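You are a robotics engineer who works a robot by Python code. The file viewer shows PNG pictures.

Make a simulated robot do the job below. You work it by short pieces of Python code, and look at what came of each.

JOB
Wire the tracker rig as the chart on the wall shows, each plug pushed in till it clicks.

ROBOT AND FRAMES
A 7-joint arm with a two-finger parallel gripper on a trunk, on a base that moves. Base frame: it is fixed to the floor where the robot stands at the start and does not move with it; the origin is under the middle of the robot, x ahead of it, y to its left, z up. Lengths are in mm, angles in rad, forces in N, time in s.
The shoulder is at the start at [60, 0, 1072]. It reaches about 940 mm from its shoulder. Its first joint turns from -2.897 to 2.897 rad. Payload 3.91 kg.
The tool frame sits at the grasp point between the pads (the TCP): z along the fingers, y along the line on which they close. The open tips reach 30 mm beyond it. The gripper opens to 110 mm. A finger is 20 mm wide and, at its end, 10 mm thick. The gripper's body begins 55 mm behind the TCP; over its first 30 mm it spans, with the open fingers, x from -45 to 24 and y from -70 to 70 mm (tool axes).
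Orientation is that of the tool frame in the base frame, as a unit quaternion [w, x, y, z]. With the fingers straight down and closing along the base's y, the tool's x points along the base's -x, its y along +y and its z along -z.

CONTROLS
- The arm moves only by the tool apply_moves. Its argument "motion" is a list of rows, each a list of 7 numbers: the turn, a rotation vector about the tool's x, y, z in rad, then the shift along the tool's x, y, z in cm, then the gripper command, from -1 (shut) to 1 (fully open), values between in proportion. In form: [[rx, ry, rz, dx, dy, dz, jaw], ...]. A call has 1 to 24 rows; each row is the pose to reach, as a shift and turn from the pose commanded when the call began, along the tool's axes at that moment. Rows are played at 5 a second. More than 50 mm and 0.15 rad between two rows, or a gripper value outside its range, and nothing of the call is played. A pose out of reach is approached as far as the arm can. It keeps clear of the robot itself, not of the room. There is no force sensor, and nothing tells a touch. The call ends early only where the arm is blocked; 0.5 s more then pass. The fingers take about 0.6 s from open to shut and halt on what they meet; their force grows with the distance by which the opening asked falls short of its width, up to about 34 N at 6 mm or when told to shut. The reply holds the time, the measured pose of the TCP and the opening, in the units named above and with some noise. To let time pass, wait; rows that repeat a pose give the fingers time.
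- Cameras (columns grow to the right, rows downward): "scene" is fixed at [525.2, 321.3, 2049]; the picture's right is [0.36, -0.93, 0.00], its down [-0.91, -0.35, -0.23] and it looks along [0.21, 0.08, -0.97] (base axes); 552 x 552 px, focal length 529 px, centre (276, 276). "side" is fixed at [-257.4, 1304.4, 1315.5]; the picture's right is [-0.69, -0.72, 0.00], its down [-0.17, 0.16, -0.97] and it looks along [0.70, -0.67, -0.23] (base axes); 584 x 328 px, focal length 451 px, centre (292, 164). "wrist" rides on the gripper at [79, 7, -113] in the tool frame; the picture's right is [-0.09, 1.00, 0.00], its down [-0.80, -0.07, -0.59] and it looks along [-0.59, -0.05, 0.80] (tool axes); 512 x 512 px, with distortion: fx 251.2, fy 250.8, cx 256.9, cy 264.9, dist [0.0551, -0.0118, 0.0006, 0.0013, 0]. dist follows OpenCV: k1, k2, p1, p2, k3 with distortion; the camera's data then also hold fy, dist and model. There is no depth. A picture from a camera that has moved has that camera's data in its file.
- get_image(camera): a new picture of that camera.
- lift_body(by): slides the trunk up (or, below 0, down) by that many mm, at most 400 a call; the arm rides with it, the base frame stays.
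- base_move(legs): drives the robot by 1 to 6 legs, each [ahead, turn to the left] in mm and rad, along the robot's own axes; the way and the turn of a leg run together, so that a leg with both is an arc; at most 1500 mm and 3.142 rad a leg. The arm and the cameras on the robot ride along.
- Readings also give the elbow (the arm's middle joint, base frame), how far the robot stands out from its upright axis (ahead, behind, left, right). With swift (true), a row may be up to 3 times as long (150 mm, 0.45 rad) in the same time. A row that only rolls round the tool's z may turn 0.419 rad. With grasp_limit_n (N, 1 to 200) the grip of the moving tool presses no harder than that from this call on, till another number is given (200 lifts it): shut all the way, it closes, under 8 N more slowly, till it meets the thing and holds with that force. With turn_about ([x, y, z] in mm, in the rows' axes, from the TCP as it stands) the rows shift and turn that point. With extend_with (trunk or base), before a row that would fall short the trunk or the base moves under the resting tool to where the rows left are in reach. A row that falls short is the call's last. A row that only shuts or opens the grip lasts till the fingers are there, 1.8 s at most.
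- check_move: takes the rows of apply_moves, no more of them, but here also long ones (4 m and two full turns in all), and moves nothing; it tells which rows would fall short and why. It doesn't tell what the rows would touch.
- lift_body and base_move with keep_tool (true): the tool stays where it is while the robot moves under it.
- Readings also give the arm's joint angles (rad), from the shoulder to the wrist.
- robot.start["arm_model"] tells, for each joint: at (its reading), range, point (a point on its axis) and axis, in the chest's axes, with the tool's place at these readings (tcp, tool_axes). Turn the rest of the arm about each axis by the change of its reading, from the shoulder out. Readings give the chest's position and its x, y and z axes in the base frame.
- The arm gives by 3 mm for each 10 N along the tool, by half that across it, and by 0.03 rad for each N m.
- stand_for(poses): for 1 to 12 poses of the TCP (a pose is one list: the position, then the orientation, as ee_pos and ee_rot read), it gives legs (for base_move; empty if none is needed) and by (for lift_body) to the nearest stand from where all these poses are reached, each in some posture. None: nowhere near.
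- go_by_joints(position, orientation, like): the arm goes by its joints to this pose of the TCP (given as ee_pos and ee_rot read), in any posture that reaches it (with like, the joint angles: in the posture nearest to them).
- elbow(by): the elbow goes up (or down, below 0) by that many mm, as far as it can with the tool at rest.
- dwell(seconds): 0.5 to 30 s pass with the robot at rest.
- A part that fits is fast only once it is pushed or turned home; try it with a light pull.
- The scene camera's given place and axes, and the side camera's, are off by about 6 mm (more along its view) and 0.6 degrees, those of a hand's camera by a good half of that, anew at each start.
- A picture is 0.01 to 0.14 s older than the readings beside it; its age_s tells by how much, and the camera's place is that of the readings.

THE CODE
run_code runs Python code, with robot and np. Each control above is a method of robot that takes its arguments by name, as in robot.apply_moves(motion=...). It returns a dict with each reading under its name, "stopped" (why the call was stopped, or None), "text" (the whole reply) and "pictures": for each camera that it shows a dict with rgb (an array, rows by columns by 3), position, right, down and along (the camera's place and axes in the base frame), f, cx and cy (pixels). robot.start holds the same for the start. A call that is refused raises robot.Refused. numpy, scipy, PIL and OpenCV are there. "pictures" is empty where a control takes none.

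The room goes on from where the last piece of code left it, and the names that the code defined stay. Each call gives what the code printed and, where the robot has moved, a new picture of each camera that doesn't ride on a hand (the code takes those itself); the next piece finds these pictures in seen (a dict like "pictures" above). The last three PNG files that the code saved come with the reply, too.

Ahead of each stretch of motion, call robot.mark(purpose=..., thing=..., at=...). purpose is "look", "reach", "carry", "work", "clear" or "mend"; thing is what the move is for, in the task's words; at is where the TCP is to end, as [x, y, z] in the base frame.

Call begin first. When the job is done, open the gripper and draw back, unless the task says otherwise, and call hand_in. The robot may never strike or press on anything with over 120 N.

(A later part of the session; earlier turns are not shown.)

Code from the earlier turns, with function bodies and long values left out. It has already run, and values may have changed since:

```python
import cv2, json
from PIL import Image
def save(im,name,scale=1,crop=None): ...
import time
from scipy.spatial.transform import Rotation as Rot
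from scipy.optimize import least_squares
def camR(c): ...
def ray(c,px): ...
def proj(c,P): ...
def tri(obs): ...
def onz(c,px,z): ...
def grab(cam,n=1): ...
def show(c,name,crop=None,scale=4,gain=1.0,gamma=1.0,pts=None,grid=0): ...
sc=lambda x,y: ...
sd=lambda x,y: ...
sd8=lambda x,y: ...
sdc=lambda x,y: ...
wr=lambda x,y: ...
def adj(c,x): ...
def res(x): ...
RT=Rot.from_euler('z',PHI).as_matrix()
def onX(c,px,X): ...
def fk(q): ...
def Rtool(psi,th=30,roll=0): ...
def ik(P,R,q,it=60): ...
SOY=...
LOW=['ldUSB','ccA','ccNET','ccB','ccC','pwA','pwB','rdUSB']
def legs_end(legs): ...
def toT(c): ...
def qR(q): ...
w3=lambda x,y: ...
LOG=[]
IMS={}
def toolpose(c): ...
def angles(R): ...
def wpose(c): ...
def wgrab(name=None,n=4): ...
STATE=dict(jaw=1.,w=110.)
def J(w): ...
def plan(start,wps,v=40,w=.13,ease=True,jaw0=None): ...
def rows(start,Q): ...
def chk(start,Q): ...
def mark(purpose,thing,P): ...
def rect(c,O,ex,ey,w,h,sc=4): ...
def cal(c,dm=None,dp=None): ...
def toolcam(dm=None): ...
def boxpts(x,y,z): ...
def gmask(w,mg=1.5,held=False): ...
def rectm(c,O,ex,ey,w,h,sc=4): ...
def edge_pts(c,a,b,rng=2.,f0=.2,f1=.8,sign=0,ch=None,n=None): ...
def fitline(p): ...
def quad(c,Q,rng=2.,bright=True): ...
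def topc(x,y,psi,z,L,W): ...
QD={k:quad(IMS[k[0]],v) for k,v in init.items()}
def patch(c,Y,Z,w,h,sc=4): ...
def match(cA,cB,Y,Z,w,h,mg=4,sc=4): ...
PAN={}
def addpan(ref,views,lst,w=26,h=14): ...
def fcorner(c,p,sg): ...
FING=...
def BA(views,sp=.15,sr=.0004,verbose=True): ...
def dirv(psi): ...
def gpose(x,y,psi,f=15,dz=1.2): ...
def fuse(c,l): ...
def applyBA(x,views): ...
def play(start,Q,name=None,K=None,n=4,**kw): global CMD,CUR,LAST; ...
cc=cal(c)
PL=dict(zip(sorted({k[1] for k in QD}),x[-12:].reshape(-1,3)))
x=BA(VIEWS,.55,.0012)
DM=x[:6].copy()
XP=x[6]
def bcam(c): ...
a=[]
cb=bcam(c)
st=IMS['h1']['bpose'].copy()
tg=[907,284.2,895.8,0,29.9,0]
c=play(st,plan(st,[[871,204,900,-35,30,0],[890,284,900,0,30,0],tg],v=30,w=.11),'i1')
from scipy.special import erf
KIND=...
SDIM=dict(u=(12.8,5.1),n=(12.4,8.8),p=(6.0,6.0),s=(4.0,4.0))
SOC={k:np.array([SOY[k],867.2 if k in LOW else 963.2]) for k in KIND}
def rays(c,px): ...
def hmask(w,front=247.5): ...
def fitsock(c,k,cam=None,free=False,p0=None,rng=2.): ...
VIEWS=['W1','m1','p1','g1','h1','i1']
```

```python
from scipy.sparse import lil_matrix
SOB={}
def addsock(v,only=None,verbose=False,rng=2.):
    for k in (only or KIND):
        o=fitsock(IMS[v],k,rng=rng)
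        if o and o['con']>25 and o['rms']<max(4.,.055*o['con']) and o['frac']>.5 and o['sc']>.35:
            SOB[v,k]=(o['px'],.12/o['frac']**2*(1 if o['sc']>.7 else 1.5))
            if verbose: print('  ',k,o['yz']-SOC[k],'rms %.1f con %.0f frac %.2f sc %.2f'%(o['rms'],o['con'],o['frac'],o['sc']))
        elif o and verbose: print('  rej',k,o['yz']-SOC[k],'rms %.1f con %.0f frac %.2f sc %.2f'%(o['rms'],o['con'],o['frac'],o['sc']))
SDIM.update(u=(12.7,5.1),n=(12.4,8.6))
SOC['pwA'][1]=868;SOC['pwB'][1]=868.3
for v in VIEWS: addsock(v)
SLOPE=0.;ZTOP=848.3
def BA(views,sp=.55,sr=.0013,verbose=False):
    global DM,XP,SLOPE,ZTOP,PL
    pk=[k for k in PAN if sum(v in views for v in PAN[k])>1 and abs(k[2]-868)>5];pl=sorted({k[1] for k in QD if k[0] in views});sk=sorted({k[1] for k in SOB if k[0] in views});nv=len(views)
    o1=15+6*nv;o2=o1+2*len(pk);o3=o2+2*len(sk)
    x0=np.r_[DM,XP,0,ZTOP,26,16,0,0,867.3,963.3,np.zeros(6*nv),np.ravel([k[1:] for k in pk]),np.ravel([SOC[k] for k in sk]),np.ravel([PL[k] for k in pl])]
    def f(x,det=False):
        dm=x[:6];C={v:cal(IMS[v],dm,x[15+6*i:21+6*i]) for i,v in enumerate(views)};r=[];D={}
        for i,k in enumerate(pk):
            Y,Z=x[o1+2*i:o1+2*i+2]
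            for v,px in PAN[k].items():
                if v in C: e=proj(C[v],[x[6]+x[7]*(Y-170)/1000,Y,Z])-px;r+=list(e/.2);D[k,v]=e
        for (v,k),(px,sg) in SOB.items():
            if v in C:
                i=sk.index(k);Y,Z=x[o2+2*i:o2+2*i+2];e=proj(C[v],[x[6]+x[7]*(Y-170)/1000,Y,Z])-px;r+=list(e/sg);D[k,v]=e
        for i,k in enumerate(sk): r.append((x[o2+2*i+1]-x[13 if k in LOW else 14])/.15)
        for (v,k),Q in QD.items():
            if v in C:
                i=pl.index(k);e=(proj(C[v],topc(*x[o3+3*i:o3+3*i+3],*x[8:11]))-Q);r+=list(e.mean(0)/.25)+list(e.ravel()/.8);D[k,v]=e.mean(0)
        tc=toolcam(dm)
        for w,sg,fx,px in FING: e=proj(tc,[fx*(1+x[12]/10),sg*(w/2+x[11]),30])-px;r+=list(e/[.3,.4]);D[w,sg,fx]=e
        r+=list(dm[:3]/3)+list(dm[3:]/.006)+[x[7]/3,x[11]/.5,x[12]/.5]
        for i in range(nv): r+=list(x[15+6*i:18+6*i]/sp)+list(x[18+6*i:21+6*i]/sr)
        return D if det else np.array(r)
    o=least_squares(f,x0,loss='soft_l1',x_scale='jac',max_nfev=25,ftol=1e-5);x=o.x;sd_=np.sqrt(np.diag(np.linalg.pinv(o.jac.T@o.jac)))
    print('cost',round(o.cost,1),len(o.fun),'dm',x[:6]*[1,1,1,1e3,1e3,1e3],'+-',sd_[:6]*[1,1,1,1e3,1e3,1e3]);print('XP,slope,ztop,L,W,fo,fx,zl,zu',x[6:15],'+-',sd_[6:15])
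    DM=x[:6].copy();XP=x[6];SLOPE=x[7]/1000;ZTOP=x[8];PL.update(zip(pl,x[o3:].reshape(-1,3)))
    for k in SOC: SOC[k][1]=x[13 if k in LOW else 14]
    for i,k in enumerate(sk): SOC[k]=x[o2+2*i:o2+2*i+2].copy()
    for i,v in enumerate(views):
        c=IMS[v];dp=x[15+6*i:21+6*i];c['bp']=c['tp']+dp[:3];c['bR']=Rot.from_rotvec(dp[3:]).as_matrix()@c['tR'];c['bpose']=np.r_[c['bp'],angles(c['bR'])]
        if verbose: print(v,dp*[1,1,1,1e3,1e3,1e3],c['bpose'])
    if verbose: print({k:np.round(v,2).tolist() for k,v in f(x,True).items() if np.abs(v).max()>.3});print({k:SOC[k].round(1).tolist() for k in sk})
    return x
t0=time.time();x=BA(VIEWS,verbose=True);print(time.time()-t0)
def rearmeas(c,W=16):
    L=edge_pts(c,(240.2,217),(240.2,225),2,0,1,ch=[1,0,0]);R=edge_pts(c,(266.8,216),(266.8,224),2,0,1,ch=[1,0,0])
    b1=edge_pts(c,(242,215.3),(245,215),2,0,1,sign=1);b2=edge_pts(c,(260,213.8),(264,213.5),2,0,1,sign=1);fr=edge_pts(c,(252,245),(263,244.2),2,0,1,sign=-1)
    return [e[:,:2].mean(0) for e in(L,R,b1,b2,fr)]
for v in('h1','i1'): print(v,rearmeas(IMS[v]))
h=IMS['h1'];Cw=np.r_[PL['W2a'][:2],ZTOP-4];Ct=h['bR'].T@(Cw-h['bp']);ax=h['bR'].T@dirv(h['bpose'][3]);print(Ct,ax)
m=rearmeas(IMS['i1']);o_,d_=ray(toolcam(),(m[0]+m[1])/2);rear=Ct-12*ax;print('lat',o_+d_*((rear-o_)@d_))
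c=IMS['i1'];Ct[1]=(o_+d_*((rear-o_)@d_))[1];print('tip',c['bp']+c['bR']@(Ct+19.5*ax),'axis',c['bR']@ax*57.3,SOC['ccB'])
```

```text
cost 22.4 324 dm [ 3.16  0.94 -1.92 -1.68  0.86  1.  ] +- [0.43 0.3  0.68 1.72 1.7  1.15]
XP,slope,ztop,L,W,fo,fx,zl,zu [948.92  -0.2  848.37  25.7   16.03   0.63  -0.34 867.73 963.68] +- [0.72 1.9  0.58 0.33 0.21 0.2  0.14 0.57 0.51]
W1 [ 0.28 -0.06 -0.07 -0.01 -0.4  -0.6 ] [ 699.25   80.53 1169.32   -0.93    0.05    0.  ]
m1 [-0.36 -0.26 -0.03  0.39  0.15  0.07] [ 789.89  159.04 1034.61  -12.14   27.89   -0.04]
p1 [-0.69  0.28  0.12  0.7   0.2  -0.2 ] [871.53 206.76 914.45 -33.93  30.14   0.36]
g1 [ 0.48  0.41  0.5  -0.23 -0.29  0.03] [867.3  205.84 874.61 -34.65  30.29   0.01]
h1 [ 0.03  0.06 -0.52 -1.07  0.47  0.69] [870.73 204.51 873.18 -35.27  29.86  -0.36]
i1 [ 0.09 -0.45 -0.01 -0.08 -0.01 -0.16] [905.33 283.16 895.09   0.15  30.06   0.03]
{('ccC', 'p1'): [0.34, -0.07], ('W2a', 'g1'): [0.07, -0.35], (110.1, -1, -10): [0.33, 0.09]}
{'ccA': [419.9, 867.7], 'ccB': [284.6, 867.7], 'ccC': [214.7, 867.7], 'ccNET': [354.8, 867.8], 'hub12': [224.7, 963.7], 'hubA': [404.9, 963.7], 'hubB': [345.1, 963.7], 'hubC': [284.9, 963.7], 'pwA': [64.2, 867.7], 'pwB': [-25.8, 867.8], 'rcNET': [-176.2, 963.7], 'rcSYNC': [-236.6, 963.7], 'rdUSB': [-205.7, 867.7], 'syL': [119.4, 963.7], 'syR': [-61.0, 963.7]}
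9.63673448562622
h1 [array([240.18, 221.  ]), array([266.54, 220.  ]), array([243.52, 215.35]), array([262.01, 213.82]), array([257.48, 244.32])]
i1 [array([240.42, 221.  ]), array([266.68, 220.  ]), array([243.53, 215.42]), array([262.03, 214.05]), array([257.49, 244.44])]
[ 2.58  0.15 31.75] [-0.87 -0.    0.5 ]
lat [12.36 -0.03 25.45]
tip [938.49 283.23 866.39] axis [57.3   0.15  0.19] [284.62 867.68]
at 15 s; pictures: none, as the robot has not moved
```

```python
def XPY(Y): return XP+SLOPE*(Y-170)
def loc(v,verbose=False,only=None,sp=.55,sr=.0013,rng=2.):
    c=IMS[v];c.pop('bp',None)
    for k in [k for k in SOB if k[0]==v]: del SOB[k]
    addsock(v,[k for k in (only or KIND) if k not in DONE],verbose,rng)
    ob=[(k[1],)+SOB[k] for k in SOB if k[0]==v]
    def f(dp):
        cam=cal(c,DM,dp);r=list(dp[:3]/sp)+list(dp[3:]/sr)
        for k,px,sg in ob: r+=list((proj(cam,[XPY(SOC[k][0]),*SOC[k]])-px)/(sg*(1 if k==STATE.get('sock') else 2.5)))
        return np.array(r)
    o=least_squares(f,np.zeros(6),loss='soft_l1',x_scale='jac');dp=o.x
    c['bp']=c['tp']+dp[:3];c['bR']=Rot.from_rotvec(dp[3:]).as_matrix()@c['tR'];c['bpose']=np.r_[c['bp'],angles(c['bR'])]
    print('loc',[k for k,_,_ in ob],'dp',dp*[1,1,1,1e3,1e3,1e3],'res',o.fun[6:],'pose',c['bpose']);return c['bpose']
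DONE=[]
H=dict(C=Ct.copy(),ax=ax.copy(),tip=19.5,front=13.)
def tiperr(c,k):
    t=c['bp']+c['bR']@(H['C']+H['tip']*H['ax']);a=c['bR']@H['ax']
    e=t-np.array([XPY(SOC[k][0]),*SOC[k]]);print('tip-socket',e,'yaw,pitch',np.degrees(a[1:]),'roll %.2f'%c['bpose'][5]);return e
def sockpose(k,gap,off=(0,0)):
    a=H['ax'];th=np.degrees(np.arctan2(a[2],-a[0]));psi=-np.degrees(np.arcsin(a[1]))-np.degrees(SLOPE)
    R=Rtool(psi,th);p=np.array([XPY(SOC[k][0])-gap,*(SOC[k]+off)])-R@(H['C']+H['tip']*a)
    return np.r_[p,psi,th,0]
STATE['sock']='ccB'
st=IMS['i1']['bpose'].copy();tg=sockpose('ccB',3);print(tg)
c=play(st,plan(st,[tg],v=5,ease=False),'j1');loc('j1',True);tiperr(c,'ccB')
show(c,'b.png',(215,200,300,290),13,grid=5,gain=1.4)
```

```text
[912.83 284.65 896.49   0.01  29.86   0.  ]
t 15.6 n 2 cmd [912.83 284.65 896.49   0.01  29.86   0.  ] err [0.12 1.27 0.74 0.07 0.07 0.03] w 14.8 q [-0.21  0.75  0.02  1.71 -0.64  0.2   0.81] trunk 93.0
   ccA [0.66 0.01] rms 2.0 con 67 frac 1.00 sc 1.28
   ccNET [ 0.54 -0.06] rms 3.6 con 87 frac 1.00 sc 1.23
   ccC [ 0.05 -0.22] rms 3.6 con 85 frac 1.00 sc 1.18
loc ['ccA', 'ccNET', 'ccC'] dp [ 0.41 -0.3  -0.13 -0.5  -0.03  0.1 ] res [-0.09 -0.23 -0.32 -0.03  0.24  0.32] pose [913.36 285.61 897.11   0.08  29.93   0.  ]
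tip-socket [-2.44  1.01  0.65] yaw,pitch [0.08 0.07] roll 0.00
at 16 s; pictures: scene, side, b.png
```

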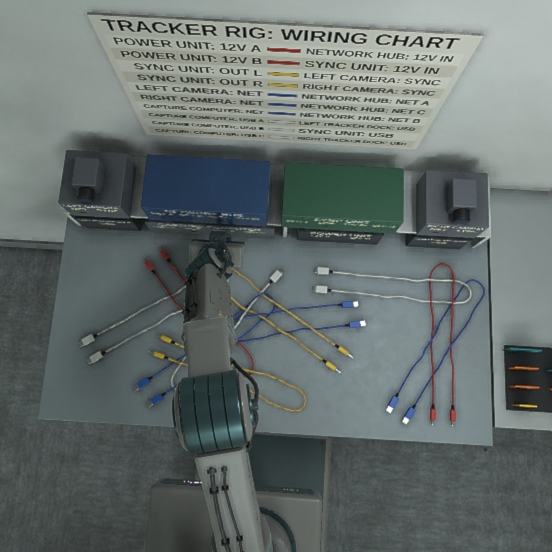

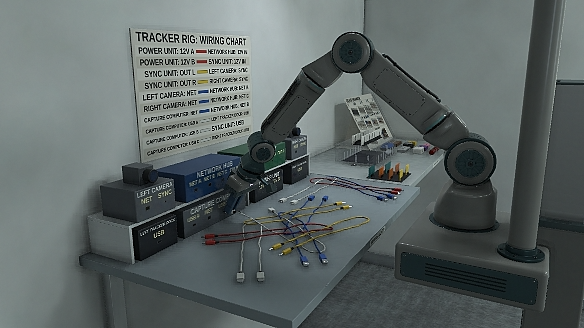

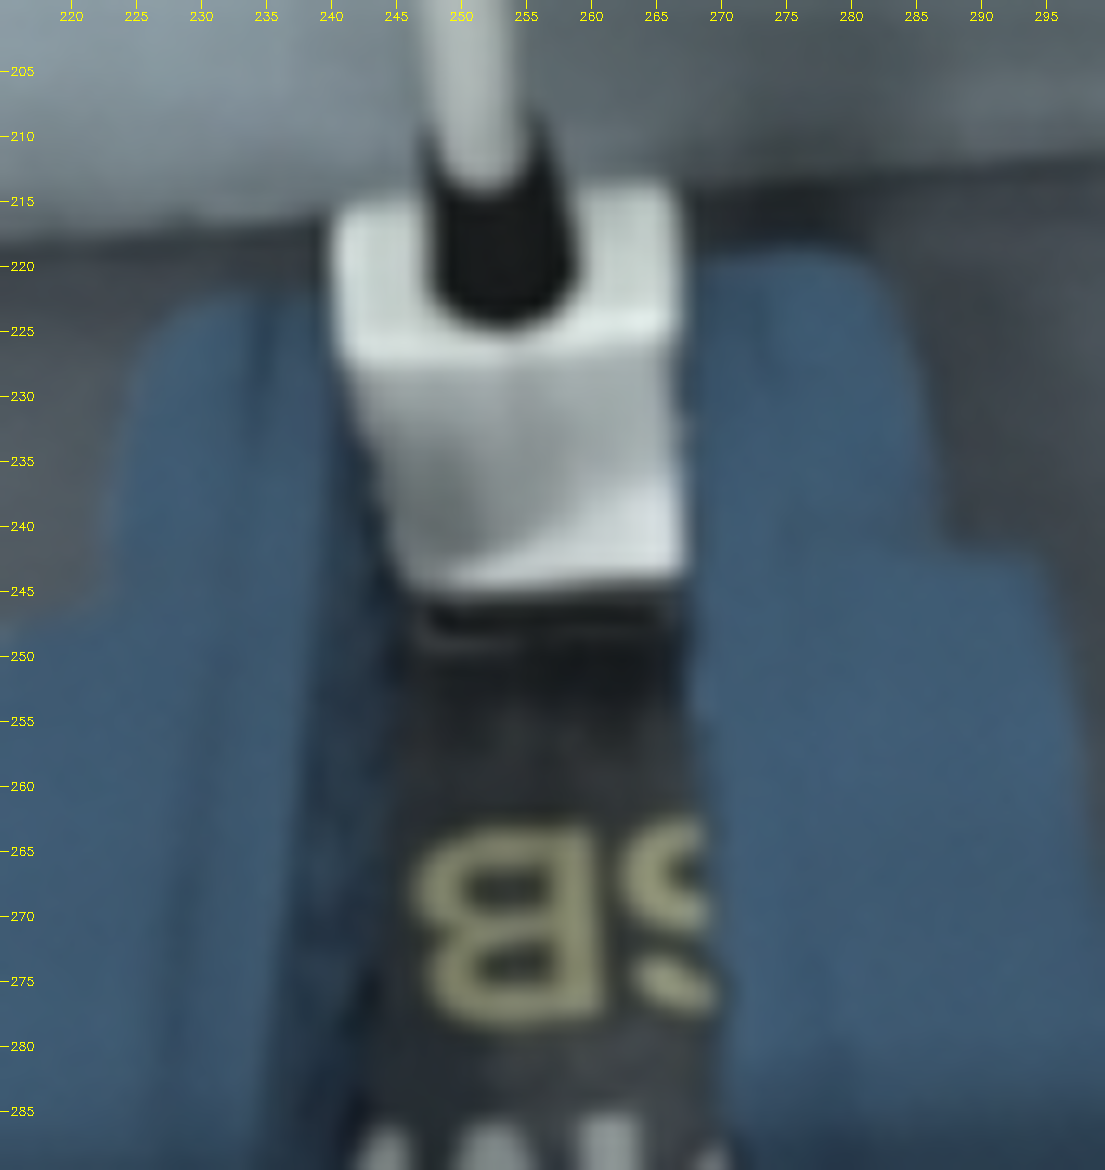

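```python
st=IMS['j1']['bpose'].copy();tg=sockpose('ccB',1.0);print(tg-st)
c=play(st,[np.r_[tg,-1]],'k1');loc('k1');tiperr(c,'ccB')
for l in LOG[-5:]:
    p,R,_,_=fk(np.array(l[5]));Rb=Rot.from_euler('z',.2935).as_matrix();print(l[5],RT.T@(Rb@p+[165.2,233,1071.3]),angles(RT.T@Rb@R),l[6])
show(c,'b.png',(235,215,280,270),20,grid=5,gain=2.0,gamma=.8)
```

```text
[ 1.47 -0.97 -0.62 -0.07 -0.07 -0.  ]
t 16.1 n 1 cmd [914.83 284.65 896.49   0.01  29.86   0.  ] err [-0.58  1.33  0.37 -0.36  0.04  0.02] w 14.8 q [-0.21  0.75  0.02  1.71 -0.64  0.21  0.81] trunk 93.0
loc ['ccA', 'ccNET', 'ccC'] dp [-0.02 -0.52  0.24  0.04 -0.04  0.05] res [ 0.36  0.01 -0.71  0.1  -0.04  0.05] pose [914.23 285.46 897.1   -0.34  29.9    0.03]
tip-socket [-1.58  0.62  0.63] yaw,pitch [-0.34  0.04] roll 0.03
Traceback (most recent call last):
  File "code24", line 5, in <module>
    p,R,_,_=fk(np.array(l[5]));Rb=Rot.from_euler('z',.2935).as_matrix();print(l[5],RT.T@(Rb@p+[165.2,233,1071.3]),angles(RT.T@Rb@R),l[6])
                        ~^^^
IndexError: tuple index out of range
at 16 s; pictures: scene, side
```

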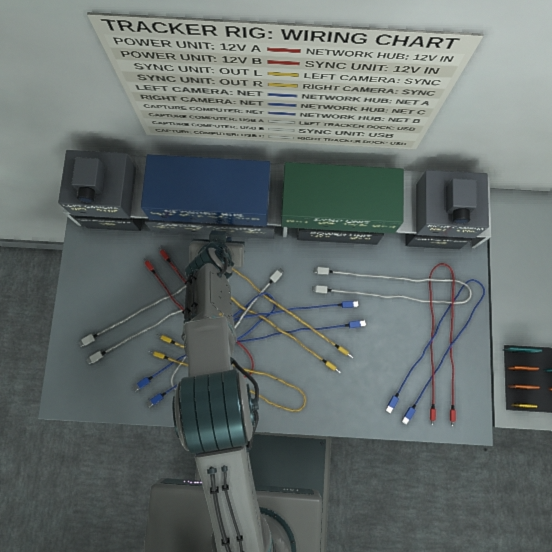

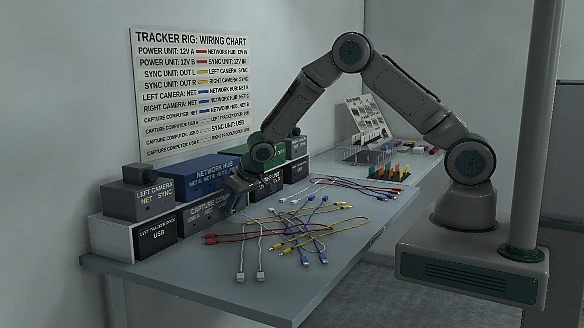

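```python
def fkpose(q):
    p,R,_,_=fk(np.array(q));Rb=Rot.from_euler('z',.2935).as_matrix();return np.r_[RT.T@(Rb@p+[165.2,233,1071.3]),angles(RT.T@Rb@R)]
for l in LOG[-4:]: print([int(round(v*1000)) for v in l[5]],fkpose(l[5]),l[6],RT.T@np.array(l[0]))
print(robot.get_image(camera='wrist')['pictures']['wrist']['position']@RT,CUR['position'])
a=[]
for v in('j1','k1'):
    c=IMS[v];cb=bcam(c);Y,Z=SOC['ccB'];R=np.array([[XP,Y+a_*6.35,Z+b*2.55] for a_,b in((-1,-1),(-1,1),(1,1),(1,-1),(-1,-1))])
    a.append(show(c,None,(238,232,274,272),20,grid=5,gain=2.2,gamma=.8,pts=[proj(cb,R)]))
Image.fromarray(np.hstack(a)).save('a.png')
```

```text
[-496, 792, -393, 1817, -478, 251, 1304] [870.93 204.84 872.29 -35.19  29.85  -0.32] [164.7, 232.3, 1071.4] [871.63 205.08 874.  ]
[-230, 740, 0, 1747, -646, 176, 826] [905.8  283.22 894.39  -0.01  29.99   0.08] [164.6, 232.3, 1071.4] [904.8  284.04 894.  ]
[-213, 752, 24, 1712, -641, 202, 808] [914.49 285.34 896.77   0.13  30.03  -0.  ] [164.5, 232.2, 1071.4] [913.07 285.6  896.5 ]
[-215, 754, 21, 1709, -637, 206, 813] [914.9  284.58 896.22  -0.39  29.92   0.04] [164.5, 232.3, 1071.4] [914.07 286.43 896.4 ]
[790.07 293.57 955.8 ] [790.07 293.57 955.8 ]
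at 16 s; pictures: a.png
```

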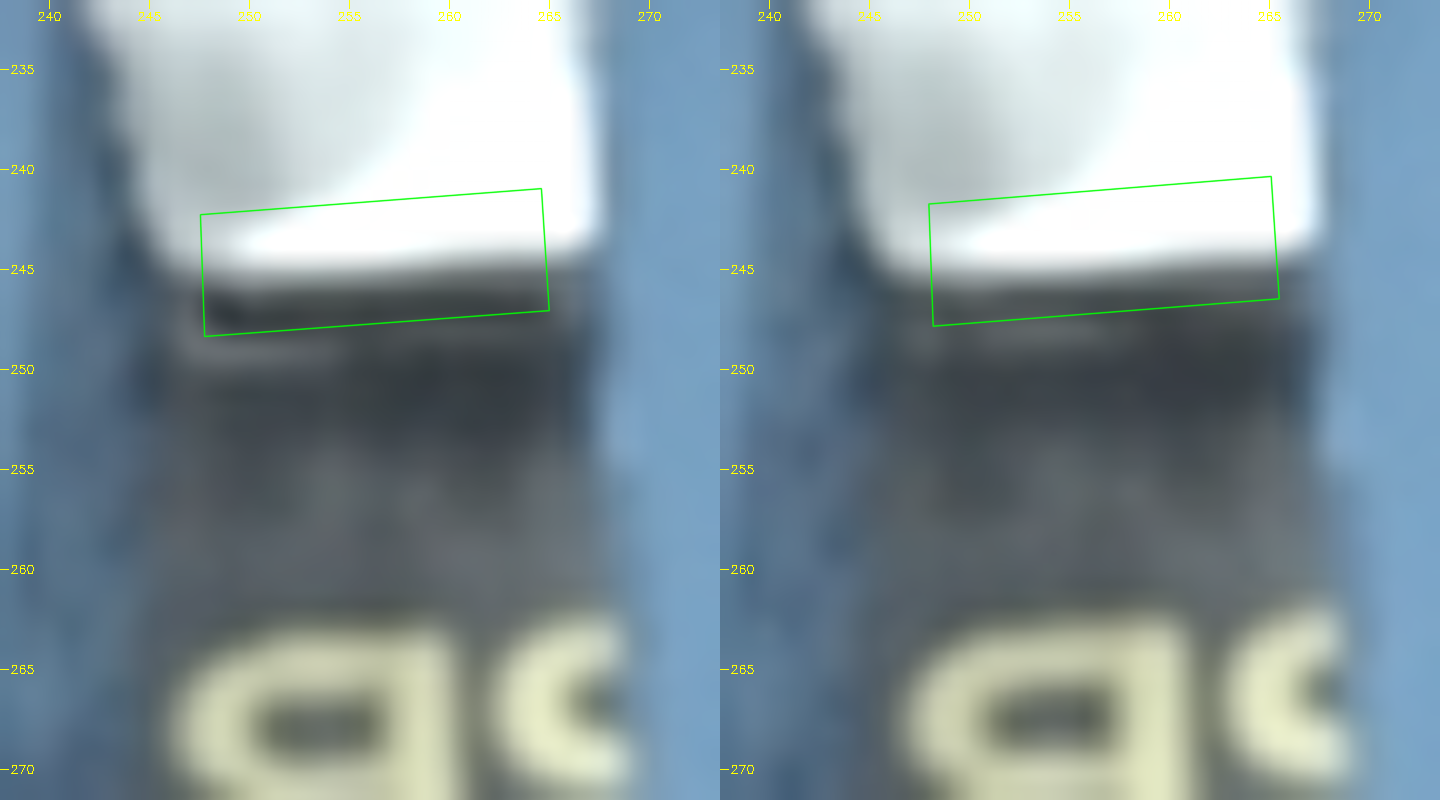

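```python
st=IMS['k1']['bpose'].copy();st[3]=-.1
tg=sockpose('ccB',-3.);mark('work','white cable plug into CAPTURE COMPUTER: USB B',sockpose('ccB',-6.5))
Q=[np.r_[sockpose('ccB',g),-1] for g in(1.2,0,-1.5,-3.)]
c=play(st,Q,'l1');loc('l1');tiperr(c,'ccB');print(rearmeas(c),fkpose(c['q']))
show(c,'b.png',(215,200,300,290),13,grid=5,gain=1.4)
```

```text
t 17.2 n 4 cmd [918.83 284.65 896.49   0.01  29.86   0.  ] err [-2.12  0.08 -0.01 -0.13 -0.31  0.02] w 14.8 q [-0.19  0.76  0.04  1.69 -0.63  0.23  0.79] trunk 93.0
loc ['ccA', 'ccNET', 'ccC'] dp [ 0.5  -0.07  0.83  0.4  -0.14 -0.31] res [-0.06  0.31  0.04  0.18  0.02 -0.09] pose [917.21 284.66 897.32  -0.14  29.56   0.04]
tip-socket [ 1.23 -0.05  0.65] yaw,pitch [-0.14 -0.3 ] roll 0.04
[array([240.28, 221.  ]), array([266.74, 220.  ]), array([243.49, 215.02]), array([262.  , 213.68]), array([257.49, 244.51])] [918.21 283.72 895.24  -0.28  29.43   0.04]
at 17 s; pictures: scene, side, b.png
```

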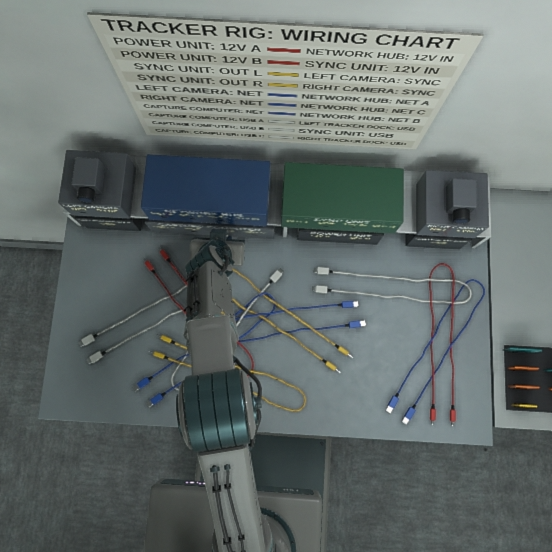

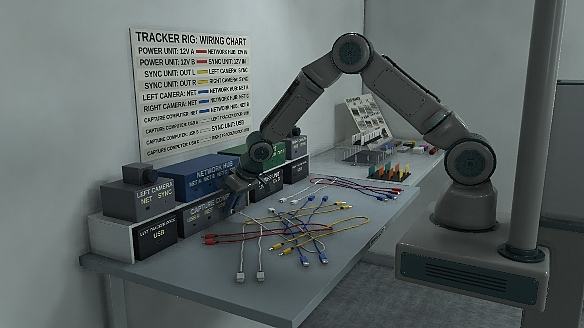

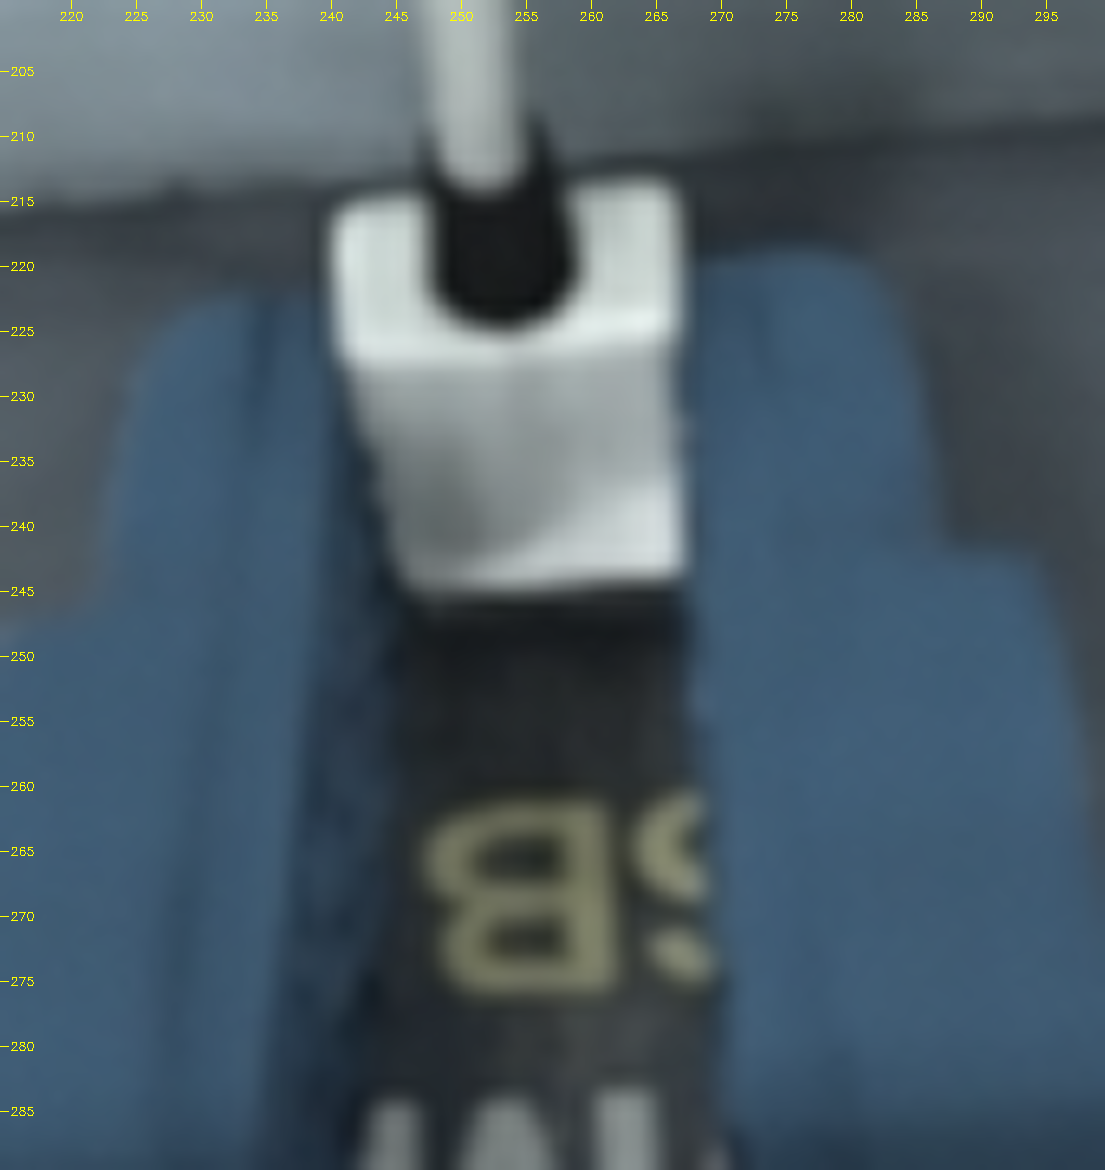

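```python
def push(d,dz=0,dy=0,step=1.5,hold=0,name=None,jaw=-1):
    st=CMD.copy();n=max(1,int(np.ceil(abs(d)/step)))
    Q=[np.r_[st+np.array([d*(i+1)/n,dy*min(1,(i+1)/2),dz*min(1,(i+1)/2),0,0,0]),jaw] for i in range(n)];Q+=[Q[-1]]*hold
    return play(st,Q,name,K=0)
c=push(4,dz=.3,name='l2');loc('l2');tiperr(c,'ccB');print(rearmeas(c),fkpose(c['q']))
show(c,'b.png',(215,200,300,290),13,grid=5,gain=1.4)
```

```text
t 18.3 n 3 cmd [922.83 284.65 896.79   0.01  29.86   0.  ] err [-4.29  0.68 -0.01 -0.22 -0.64  0.05] w 14.8 q [-0.18  0.77  0.06  1.68 -0.63  0.24  0.78] trunk 93.0
loc ['ccA', 'ccNET', 'ccC'] dp [ 0.28 -0.57  0.7  -0.37 -0.11  0.02] res [-0.03 -0.12 -0.11  0.1  -0.11  0.44] pose [918.81 284.76 897.48  -0.21  29.23   0.03]
tip-socket [2.66 0.   0.62] yaw,pitch [-0.21 -0.64] roll 0.03
[array([240.28, 221.  ]), array([266.7, 220. ]), array([243.47, 214.85]), array([262.  , 213.65]), array([257.49, 244.49])] [920.84 283.57 895.76  -0.36  29.15   0.01]
at 18 s; pictures: scene, side, b.png
```

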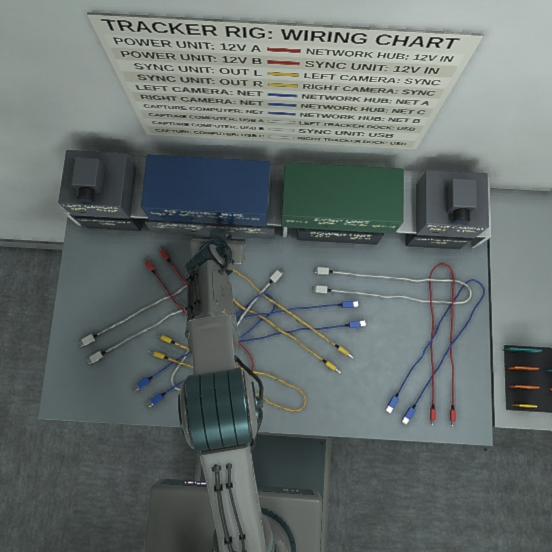

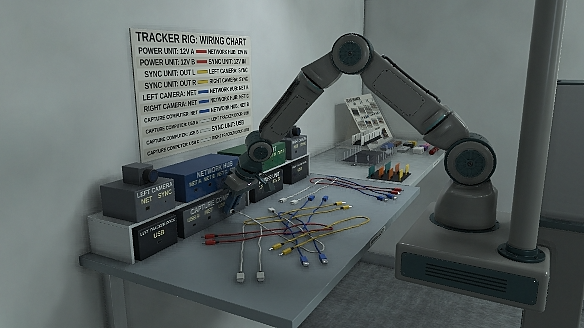

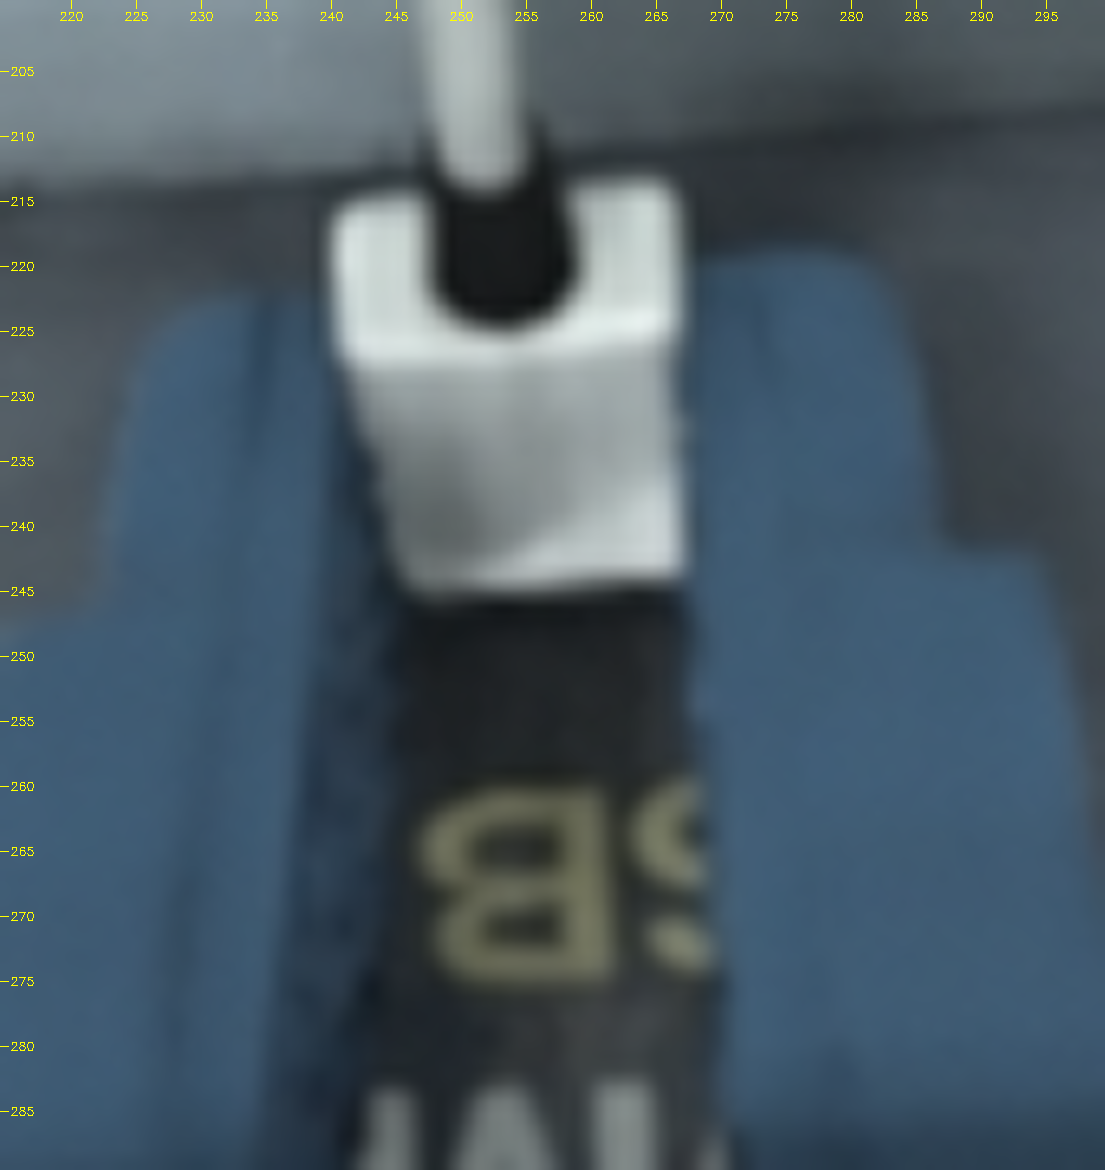

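```python
c=push(4,name='l3');loc('l3');tiperr(c,'ccB');print(rearmeas(c),fkpose(c['q']))
show(c,'b.png',(215,200,300,290),13,grid=5,gain=1.4)
```

```text
t 19.1 n 3 cmd [926.83 284.65 896.79   0.01  29.86   0.  ] err [-4.9   0.11  0.04 -0.17 -0.62  0.02] w 14.8 q [-0.18  0.78  0.07  1.66 -0.63  0.25  0.78] trunk 93.0
loc ['ccA', 'ccNET', 'ccC'] dp [ 0.88 -0.03  0.35 -0.3  -0.12  0.12] res [-0.07 -0.14 -0.11  0.11  0.22  0.39] pose [922.81 284.73 897.19  -0.15  29.25  -0.  ]
tip-socket [ 6.67 -0.01  0.34] yaw,pitch [-0.15 -0.62] roll -0.00
[array([240.28, 221.  ]), array([266.74, 220.  ]), array([243.47, 214.88]), array([262.  , 213.68]), array([257.49, 244.46])] [924.52 284.05 895.92  -0.27  29.17  -0.08]
at 19 s; pictures: scene, side, b.png
```

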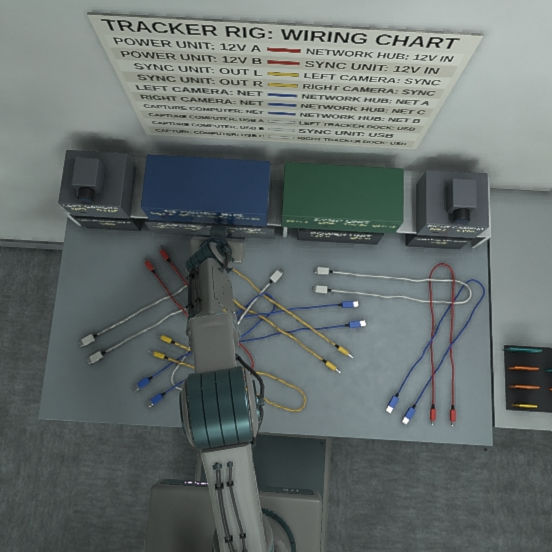

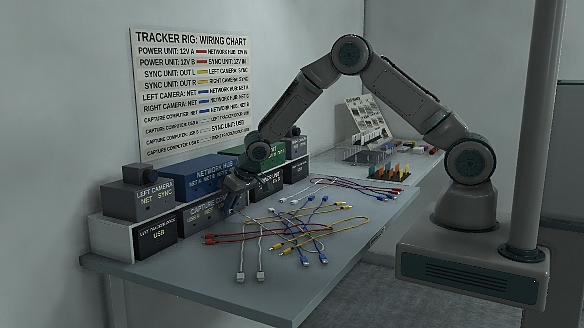

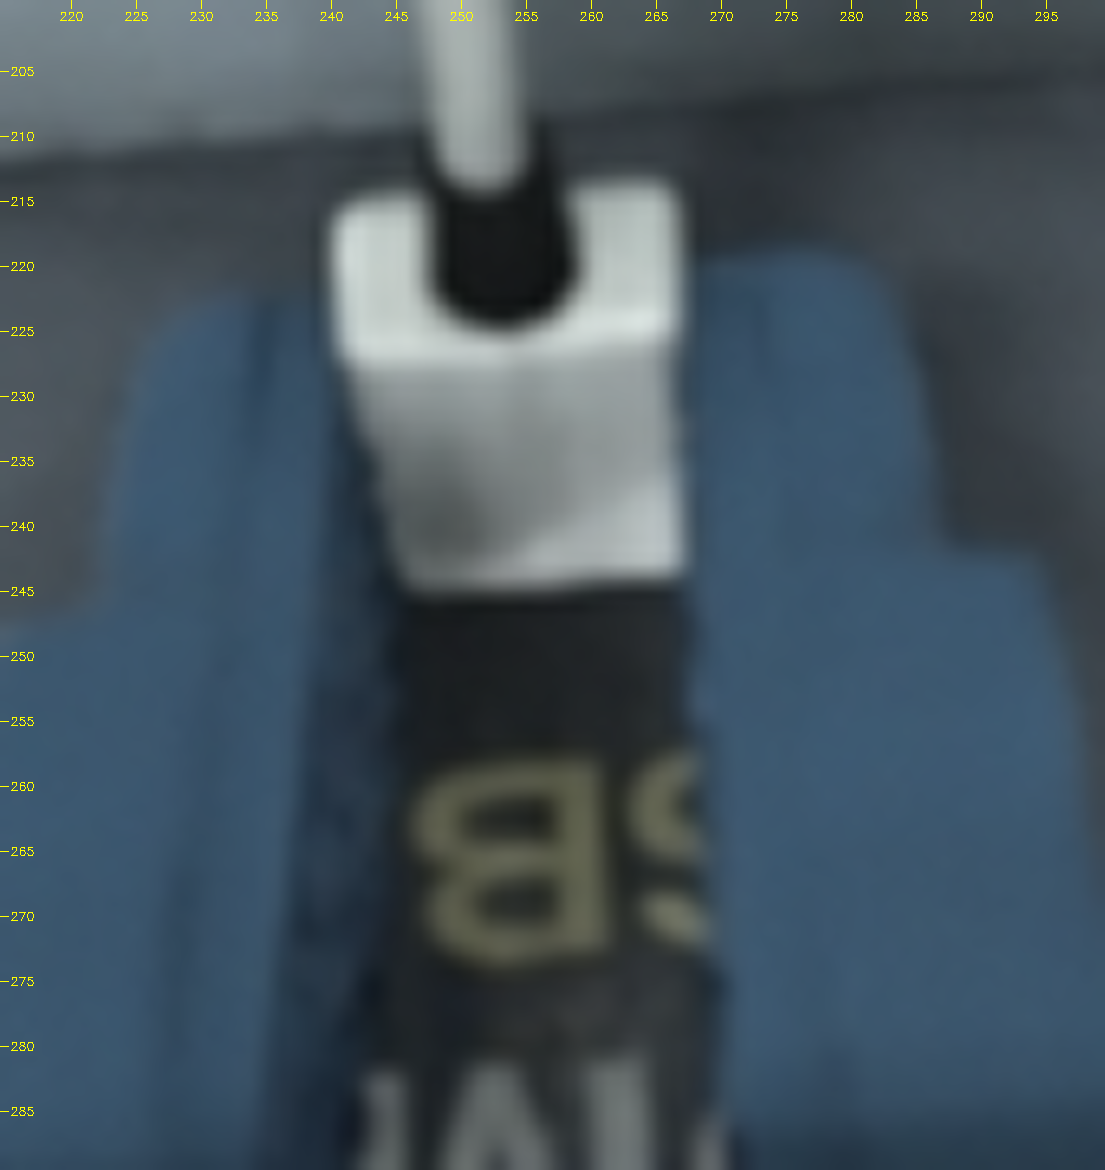

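```python
c=push(3,name='l4');loc('l4');tiperr(c,'ccB');print(rearmeas(c),fkpose(c['q']))
show(c,'b.png',(215,200,300,290),13,grid=5,gain=1.4)
```

```text
t 19.6 n 2 cmd [929.83 284.65 896.79   0.01  29.86   0.  ] err [-7.39  0.53  0.08 -0.21 -0.93 -0.07] w 14.8 q [-0.17  0.78  0.07  1.66 -0.62  0.26  0.77] trunk 93.0
loc ['ccA', 'ccNET', 'ccC'] dp [ 0.58 -0.34  0.45 -0.32 -0.12  0.08] res [-0.   -0.12 -0.25  0.11  0.09  0.39] pose [923.02 284.83 897.33  -0.19  28.94  -0.09]
tip-socket [6.72 0.02 0.3 ] yaw,pitch [-0.19 -0.92] roll -0.09
[array([240.38, 221.  ]), array([266.72, 220.  ]), array([243.47, 214.85]), array([262.01, 213.75]), array([257.49, 244.41])] [924.93 283.96 895.37  -0.3   28.84  -0.16]
at 20 s; pictures: scene, side, b.png
```

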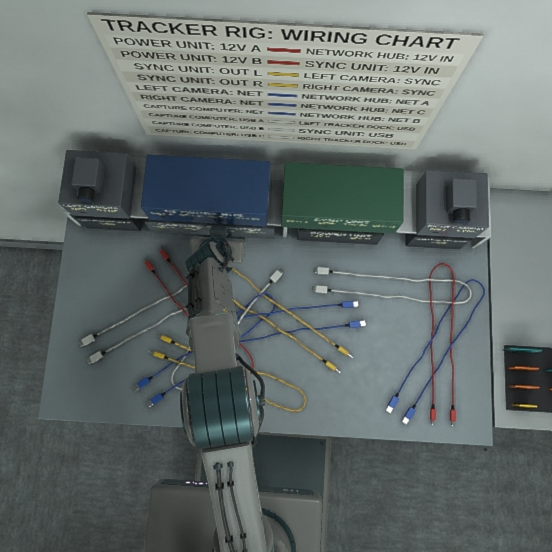

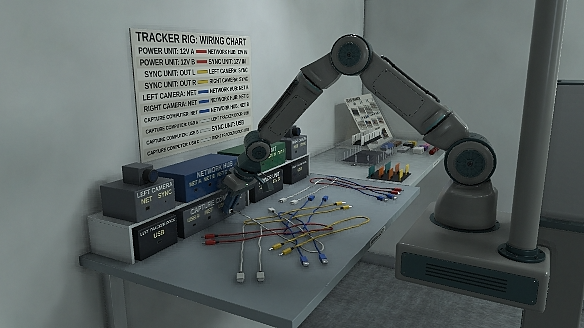

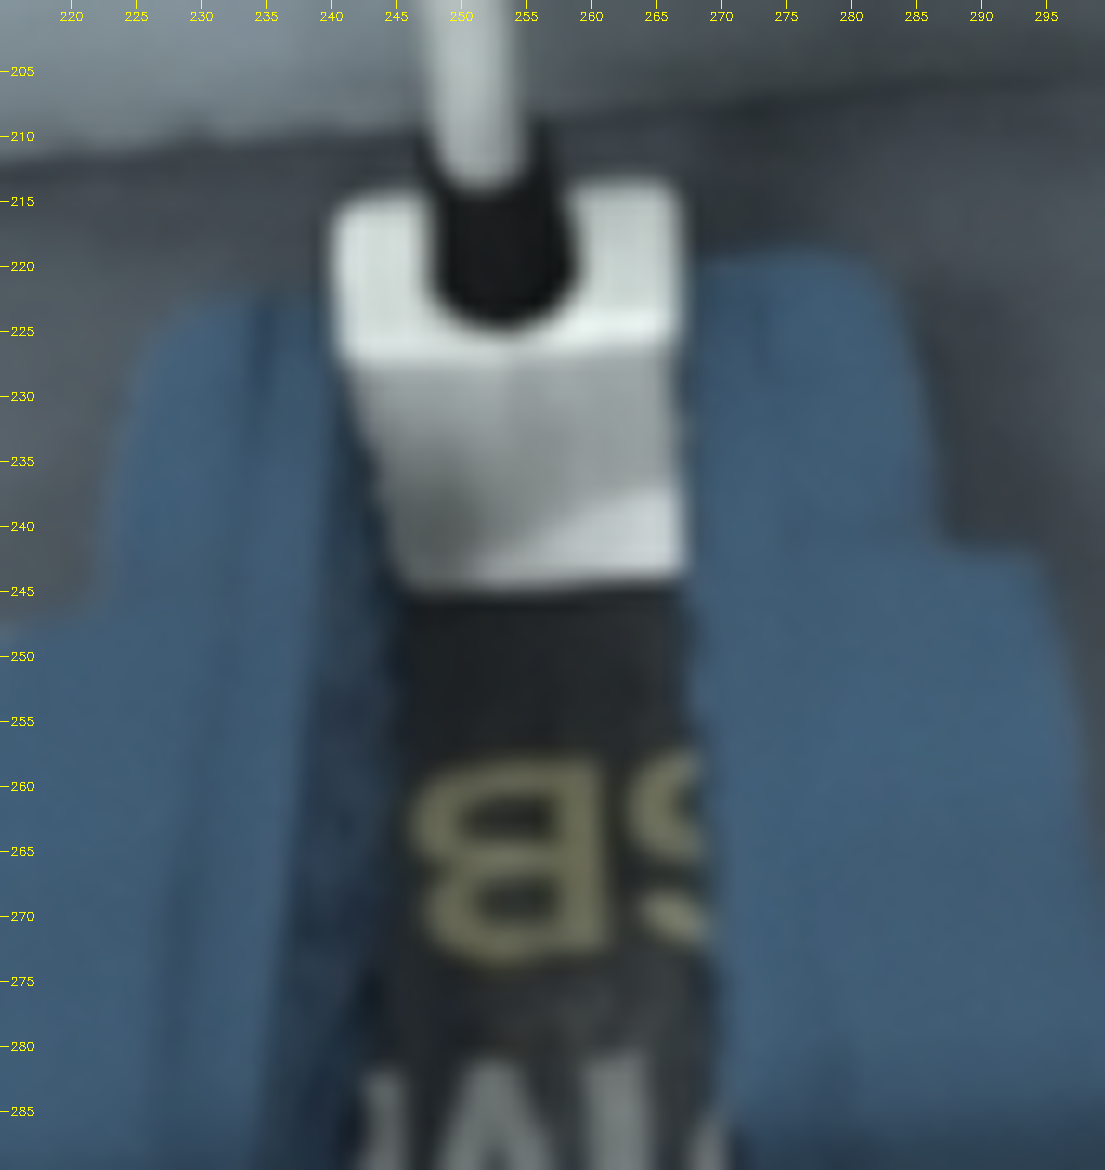

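```python
c=push(-8.8,dz=.3,step=3,name='l5');loc('l5');tiperr(c,'ccB');print(rearmeas(c),fkpose(c['q']))
```

```text
t 20.5 n 3 cmd [921.03 284.65 897.09   0.01  29.86   0.  ] err [ 0.29  0.54 -0.52 -0.16  0.13  0.17] w 14.8 q [-0.2   0.77  0.04  1.68 -0.63  0.22  0.79] trunk 93.0
loc ['ccA', 'ccNET', 'ccC'] dp [ 1.09 -0.5   0.26 -0.2  -0.12 -0.03] res [-0.01 -0.02 -0.41  0.09  0.18  0.25] pose [922.41 284.69 896.84  -0.15  30.     0.16]
tip-socket [6.65 0.04 0.42] yaw,pitch [-0.15  0.14] roll 0.16
[array([240.38, 221.  ]), array([266.74, 220.  ]), array([243.48, 214.98]), array([262.01, 213.75]), array([257.49, 244.47])] [922.28 284.04 895.87  -0.2   29.92   0.16]
at 21 s; pictures: scene, side
```

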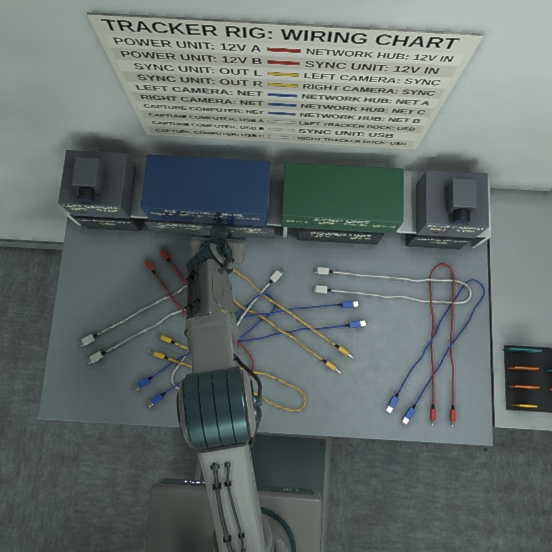

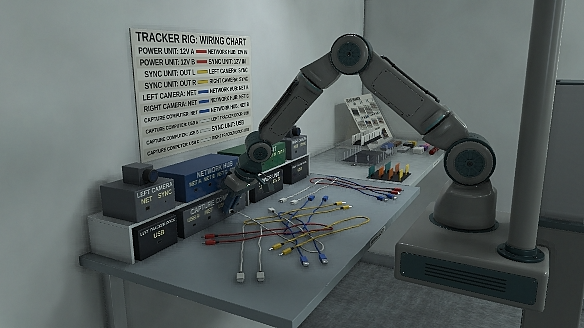

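```python
DONE.append('ccB')
def leave_to(wps,name,wopen=34,wnext=None,v=42,w=.135,back=22,up=30,check=True):
    st=CMD.copy();jo=J(wopen);jn=J(wnext or wopen)
    a=st+[-back*.5,0,up*.6,0,0,0];b=st+[-back*1.5,0,up*1.6,0,0,0]
    W=[np.r_[b,jo]]+[np.r_[np.array(q,float)[:6] if len(q)>=6 else np.r_[q,0],jn] for q in wps]
    Q=np.vstack([np.r_[st,jo],np.r_[st+[-3,0,5,0,0,0],jo],plan(st+[-3,0,5,0,0,0],W,v=v,w=w,jaw0=jo)])
    t=chk(st,Q)
    if t!='every row is in reach': print(t);return None
    mark('clear',STATE.get('thing','plug'),st+[-3,0,5,0,0,0])
    robot.apply_moves(motion=rows(st,Q[:1]));STATE['jaw']=jo
    mark('reach',STATE['next'],wps[-1])
    return play(st,Q[1:],name)
STATE.update(thing='white cable plug',next='white cable plug')
g=gpose(*PL['W3a'],dz=40);print(g)
c=leave_to([[870,120,965,55,30],g+[0,0,25,0,0,0],g],'p2')
STATE['sock']=None;loc('p2',True)
show(c,'a.png',(0,0,512,340),3,gain=1.1)
```

```text
[876.69  36.24 911.25  87.19  30.     0.  ]
t 24.6 n 15 cmd [876.69  36.24 911.25  87.19  30.     0.  ] err [-0.31  0.95 -1.    0.15  0.19 -0.01] w 33.7 q [ 0.95  1.32  1.24  1.28 -0.69  1.23 -1.44] trunk 93.0
  rej pwA [2.07 1.24] rms 4.1 con -9 frac 1.00 sc 0.71
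  rej pwB [-2.51  0.59] rms 13.5 con 11 frac 1.00 sc 1.62
loc [] dp [0. 0. 0. 0. 0. 0.] res [] pose [876.39  37.18 910.25  87.34  30.19  -0.01]
at 25 s; pictures: scene, side, a.png
```

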